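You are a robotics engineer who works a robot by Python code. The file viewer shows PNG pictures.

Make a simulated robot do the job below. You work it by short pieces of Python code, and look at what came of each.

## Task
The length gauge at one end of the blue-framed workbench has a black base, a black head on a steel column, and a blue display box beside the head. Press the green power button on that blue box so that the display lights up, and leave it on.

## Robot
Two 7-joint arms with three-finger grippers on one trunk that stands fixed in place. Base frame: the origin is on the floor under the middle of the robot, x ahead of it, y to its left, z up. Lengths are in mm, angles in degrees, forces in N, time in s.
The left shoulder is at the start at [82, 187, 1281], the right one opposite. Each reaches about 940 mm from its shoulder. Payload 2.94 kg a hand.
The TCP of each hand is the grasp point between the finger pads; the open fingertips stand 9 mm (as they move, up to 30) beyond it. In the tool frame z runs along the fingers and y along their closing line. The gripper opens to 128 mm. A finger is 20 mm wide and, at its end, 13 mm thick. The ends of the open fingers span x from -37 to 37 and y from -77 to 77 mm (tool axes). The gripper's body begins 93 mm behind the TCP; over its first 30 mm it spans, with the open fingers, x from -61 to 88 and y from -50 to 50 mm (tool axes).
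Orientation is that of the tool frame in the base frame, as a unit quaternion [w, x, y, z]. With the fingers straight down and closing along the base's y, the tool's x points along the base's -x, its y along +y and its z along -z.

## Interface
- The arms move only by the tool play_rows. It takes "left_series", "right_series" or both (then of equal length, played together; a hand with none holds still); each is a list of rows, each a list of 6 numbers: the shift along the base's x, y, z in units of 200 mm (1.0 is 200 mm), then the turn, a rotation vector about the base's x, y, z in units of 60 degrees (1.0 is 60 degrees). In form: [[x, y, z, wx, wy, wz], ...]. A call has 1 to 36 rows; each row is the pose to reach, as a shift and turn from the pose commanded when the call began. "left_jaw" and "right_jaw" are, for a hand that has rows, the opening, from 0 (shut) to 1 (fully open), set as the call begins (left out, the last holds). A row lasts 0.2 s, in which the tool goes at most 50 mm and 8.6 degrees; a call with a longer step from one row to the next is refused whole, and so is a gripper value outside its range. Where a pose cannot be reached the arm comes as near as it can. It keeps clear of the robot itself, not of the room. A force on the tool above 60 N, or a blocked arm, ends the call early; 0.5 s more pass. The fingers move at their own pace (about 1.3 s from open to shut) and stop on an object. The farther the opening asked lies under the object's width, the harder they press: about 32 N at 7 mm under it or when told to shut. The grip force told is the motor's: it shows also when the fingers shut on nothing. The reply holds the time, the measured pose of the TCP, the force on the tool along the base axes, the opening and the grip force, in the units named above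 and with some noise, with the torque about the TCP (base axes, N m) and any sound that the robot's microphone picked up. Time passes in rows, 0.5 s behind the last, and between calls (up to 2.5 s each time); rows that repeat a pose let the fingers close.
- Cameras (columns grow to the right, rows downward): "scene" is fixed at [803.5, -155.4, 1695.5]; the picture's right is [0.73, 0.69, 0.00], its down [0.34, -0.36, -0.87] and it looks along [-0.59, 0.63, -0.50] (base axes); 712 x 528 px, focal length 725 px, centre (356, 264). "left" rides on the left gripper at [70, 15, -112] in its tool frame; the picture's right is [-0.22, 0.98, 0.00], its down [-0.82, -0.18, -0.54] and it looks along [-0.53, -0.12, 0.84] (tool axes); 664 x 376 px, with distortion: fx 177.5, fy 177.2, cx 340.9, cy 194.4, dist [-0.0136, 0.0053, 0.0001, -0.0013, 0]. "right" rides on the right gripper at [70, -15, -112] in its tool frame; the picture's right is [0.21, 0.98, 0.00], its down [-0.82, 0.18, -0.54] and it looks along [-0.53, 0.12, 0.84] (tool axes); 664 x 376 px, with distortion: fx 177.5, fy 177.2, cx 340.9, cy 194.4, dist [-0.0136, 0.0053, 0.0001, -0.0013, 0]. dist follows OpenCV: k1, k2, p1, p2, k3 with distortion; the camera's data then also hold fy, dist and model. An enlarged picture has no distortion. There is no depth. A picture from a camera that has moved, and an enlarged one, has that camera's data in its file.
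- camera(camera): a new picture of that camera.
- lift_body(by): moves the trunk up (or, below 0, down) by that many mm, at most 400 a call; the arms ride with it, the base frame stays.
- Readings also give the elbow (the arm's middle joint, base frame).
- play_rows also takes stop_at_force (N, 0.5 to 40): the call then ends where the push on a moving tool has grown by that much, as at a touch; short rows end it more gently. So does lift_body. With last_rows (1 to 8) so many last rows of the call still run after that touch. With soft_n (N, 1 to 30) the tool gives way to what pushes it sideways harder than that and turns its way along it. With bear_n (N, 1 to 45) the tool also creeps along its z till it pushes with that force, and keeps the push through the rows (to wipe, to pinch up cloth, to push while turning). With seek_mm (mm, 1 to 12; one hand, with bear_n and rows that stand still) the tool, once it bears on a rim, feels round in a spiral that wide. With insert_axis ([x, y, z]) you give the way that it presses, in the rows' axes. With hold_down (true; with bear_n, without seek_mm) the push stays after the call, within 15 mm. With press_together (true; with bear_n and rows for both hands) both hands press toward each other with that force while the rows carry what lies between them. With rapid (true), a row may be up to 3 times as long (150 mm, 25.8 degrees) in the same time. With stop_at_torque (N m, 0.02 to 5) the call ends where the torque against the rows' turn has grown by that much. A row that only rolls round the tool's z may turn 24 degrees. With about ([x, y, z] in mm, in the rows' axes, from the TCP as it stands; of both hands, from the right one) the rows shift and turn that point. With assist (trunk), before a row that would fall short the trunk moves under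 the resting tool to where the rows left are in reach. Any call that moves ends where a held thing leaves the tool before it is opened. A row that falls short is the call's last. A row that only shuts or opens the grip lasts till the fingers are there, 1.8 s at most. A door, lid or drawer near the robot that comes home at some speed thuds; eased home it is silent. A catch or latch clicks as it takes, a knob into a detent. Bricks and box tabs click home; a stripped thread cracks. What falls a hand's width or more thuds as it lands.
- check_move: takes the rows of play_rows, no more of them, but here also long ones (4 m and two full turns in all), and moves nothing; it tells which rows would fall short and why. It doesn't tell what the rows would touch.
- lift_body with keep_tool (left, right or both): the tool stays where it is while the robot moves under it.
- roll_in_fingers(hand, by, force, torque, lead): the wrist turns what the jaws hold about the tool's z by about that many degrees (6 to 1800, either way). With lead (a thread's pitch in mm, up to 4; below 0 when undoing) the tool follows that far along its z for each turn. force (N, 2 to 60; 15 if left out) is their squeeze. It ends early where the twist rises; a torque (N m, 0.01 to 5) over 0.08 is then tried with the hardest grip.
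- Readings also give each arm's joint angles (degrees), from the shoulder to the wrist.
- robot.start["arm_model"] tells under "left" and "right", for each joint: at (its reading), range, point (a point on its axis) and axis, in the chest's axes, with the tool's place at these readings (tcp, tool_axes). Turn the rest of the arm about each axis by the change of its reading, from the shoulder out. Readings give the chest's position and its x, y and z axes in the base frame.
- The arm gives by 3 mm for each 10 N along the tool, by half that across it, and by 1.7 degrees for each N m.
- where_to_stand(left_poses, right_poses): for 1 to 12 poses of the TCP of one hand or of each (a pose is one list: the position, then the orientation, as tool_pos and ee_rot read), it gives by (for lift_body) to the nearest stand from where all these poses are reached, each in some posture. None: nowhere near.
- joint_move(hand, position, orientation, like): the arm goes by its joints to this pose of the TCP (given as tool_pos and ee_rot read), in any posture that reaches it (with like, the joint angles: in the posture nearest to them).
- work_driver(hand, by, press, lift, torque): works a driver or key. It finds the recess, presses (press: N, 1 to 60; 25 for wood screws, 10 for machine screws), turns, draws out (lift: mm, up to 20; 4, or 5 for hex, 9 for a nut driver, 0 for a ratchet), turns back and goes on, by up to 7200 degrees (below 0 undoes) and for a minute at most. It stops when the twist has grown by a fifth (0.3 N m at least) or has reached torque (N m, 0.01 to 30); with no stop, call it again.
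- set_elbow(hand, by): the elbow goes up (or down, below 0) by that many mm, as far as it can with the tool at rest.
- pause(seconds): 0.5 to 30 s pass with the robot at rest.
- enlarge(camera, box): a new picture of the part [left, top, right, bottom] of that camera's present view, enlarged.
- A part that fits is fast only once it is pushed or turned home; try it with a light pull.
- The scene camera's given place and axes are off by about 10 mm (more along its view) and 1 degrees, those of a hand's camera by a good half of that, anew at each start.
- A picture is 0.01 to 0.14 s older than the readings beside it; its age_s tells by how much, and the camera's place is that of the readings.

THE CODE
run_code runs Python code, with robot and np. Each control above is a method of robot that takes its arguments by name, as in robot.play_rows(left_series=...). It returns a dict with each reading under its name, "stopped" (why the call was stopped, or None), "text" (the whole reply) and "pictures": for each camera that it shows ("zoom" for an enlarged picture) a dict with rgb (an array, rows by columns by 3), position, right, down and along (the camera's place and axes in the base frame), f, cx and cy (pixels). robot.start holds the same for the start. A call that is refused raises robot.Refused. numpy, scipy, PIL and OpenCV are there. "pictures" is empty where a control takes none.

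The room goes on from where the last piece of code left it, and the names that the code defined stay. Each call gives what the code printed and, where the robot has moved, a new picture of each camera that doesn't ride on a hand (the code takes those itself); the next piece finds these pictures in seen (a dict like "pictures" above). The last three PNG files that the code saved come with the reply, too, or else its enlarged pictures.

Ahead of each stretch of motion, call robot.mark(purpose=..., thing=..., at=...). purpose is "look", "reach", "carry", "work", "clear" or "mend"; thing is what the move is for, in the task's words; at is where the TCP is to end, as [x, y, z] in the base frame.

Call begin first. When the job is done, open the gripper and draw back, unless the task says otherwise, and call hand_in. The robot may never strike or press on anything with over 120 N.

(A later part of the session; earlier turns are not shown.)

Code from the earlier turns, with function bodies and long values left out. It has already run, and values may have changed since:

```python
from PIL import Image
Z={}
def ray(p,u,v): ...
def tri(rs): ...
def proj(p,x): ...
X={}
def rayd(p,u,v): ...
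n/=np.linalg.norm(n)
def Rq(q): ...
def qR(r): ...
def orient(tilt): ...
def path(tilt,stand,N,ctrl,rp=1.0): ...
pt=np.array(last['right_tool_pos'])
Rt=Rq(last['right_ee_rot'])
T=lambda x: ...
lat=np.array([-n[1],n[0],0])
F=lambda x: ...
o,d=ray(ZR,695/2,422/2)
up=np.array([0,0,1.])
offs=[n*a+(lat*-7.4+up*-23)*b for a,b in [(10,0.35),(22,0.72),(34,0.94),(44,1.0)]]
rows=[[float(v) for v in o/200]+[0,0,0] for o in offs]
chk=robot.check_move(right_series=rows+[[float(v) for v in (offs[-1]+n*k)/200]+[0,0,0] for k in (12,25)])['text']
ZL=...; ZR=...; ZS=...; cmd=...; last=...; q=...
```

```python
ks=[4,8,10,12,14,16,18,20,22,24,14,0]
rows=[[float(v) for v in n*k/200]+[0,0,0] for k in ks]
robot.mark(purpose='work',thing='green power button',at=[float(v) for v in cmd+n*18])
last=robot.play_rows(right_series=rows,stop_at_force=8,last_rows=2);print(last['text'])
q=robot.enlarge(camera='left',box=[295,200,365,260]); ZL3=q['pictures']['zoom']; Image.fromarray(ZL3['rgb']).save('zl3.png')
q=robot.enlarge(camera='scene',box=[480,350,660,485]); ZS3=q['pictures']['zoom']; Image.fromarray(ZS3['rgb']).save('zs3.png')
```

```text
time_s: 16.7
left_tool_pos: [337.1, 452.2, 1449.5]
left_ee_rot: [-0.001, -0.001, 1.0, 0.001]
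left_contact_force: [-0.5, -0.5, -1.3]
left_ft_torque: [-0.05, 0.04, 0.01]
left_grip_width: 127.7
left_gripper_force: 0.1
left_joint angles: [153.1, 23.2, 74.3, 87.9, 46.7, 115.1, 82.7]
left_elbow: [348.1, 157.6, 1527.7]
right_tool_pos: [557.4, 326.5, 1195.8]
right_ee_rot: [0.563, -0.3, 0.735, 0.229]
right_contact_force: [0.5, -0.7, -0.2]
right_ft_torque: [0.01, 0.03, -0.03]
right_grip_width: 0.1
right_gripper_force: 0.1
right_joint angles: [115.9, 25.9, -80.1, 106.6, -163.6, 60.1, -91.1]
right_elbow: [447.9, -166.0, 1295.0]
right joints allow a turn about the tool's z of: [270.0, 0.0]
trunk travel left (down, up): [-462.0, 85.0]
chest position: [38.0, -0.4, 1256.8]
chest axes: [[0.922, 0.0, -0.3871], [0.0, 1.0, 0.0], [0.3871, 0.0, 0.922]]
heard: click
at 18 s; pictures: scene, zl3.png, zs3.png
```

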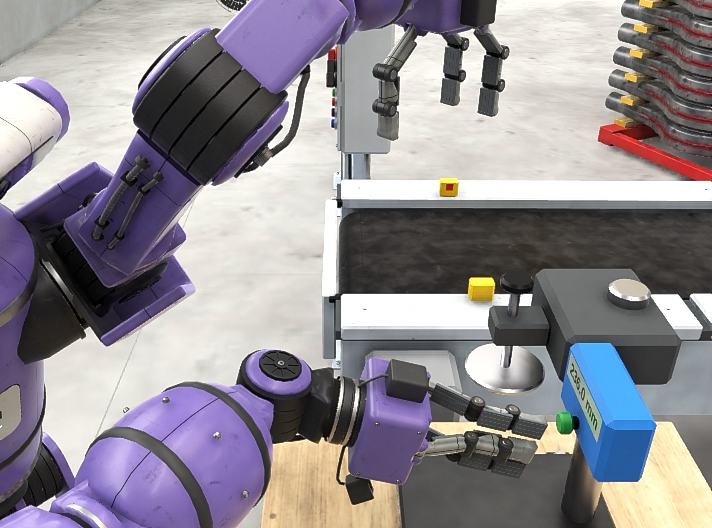

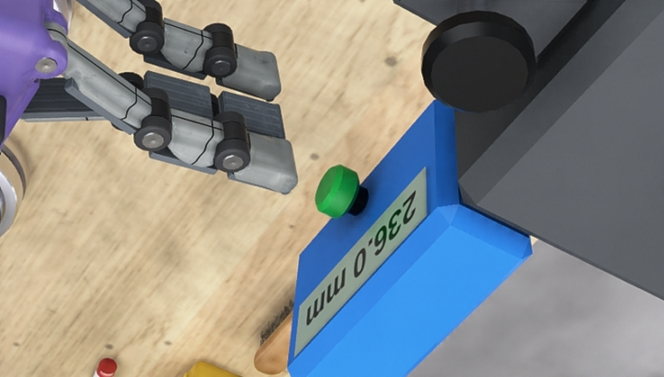

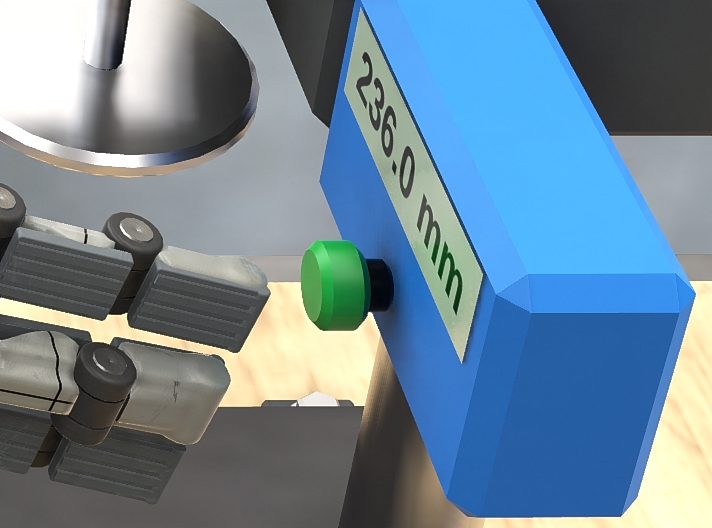

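```python
cur=np.array(last['right_tool_pos'])
D=-n*110-lat*40+up*35
rows=[[float(v) for v in D*s/200]+[0,0,0] for s in (0.1,0.28,0.5,0.72,0.9,1.0)]
chk=robot.check_move(right_series=rows)['text'];print(chk)
if 'every row' in chk:
    robot.mark(purpose='clear',thing='green power button',at=[float(v) for v in cur+D])
    last=robot.play_rows(right_series=rows,right_jaw=1);print(last['text'])
    q=robot.camera(camera='right'); Image.fromarray(q['pictures']['right']['rgb']).resize((1328,752),Image.LANCZOS).save('r4.png')
```

```text
every row is in reach
time_s: 21.6
left_tool_pos: [336.8, 452.2, 1449.6]
left_ee_rot: [-0.001, 0.0, 1.0, 0.001]
left_contact_force: [0.1, 0.4, -0.2]
left_ft_torque: [0.0, 0.0, 0.01]
left_grip_width: 127.7
left_gripper_force: 0.1
left_joint angles: [153.1, 23.2, 74.3, 87.8, 46.7, 115.1, 82.7]
left_elbow: [348.1, 157.6, 1527.7]
right_tool_pos: [506.0, 221.2, 1231.8]
right_ee_rot: [0.563, -0.303, 0.733, 0.232]
right_contact_force: [-0.1, 0.0, 0.6]
right_ft_torque: [-0.02, -0.03, 0.02]
right_grip_width: 128.0
right_gripper_force: 0.0
right_joint angles: [115.9, 41.9, -76.7, 129.2, -159.8, 66.9, -90.3]
right_elbow: [442.9, -261.7, 1324.0]
right joints allow a turn about the tool's z of: [310.0, 0.0]
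trunk travel left (down, up): [-462.0, 85.0]
chest position: [37.7, -0.4, 1256.8]
chest axes: [[0.9221, -0.0001, -0.3869], [0.0, 1.0, 0.0], [0.3869, 0.0, 0.9221]]
at 22 s; pictures: scene, r4.png
```

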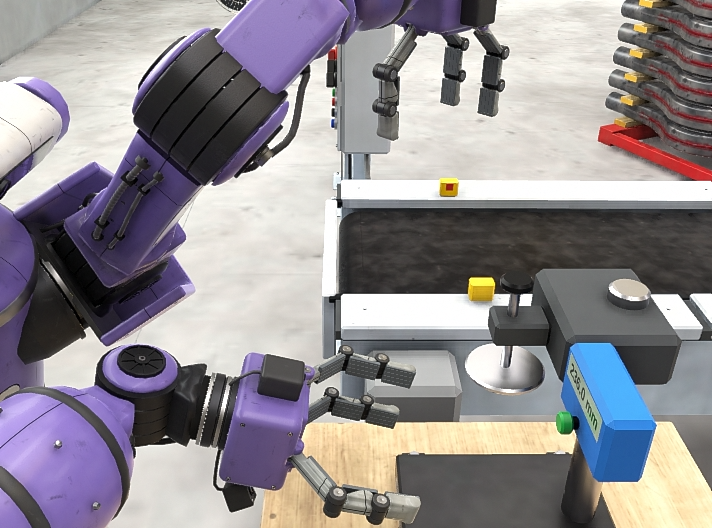

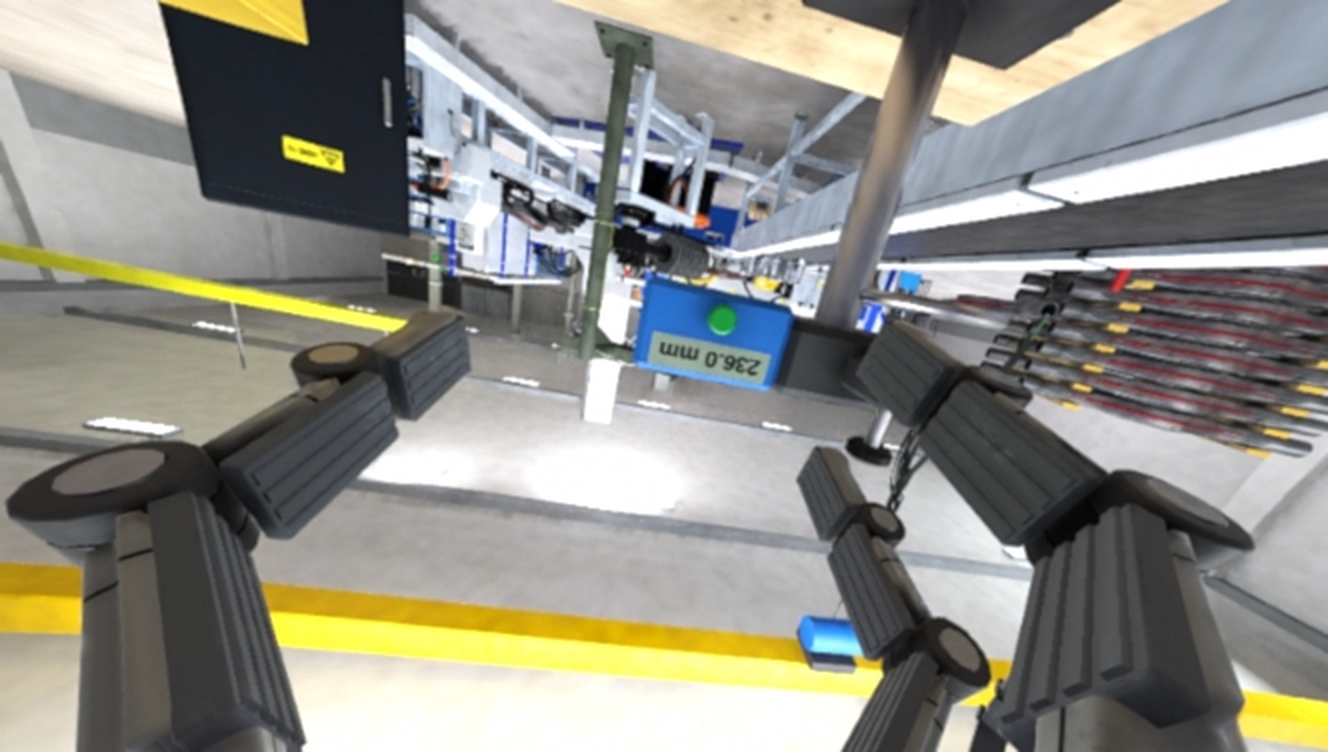

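Request:
hand_in()

```text
Handed in.
```

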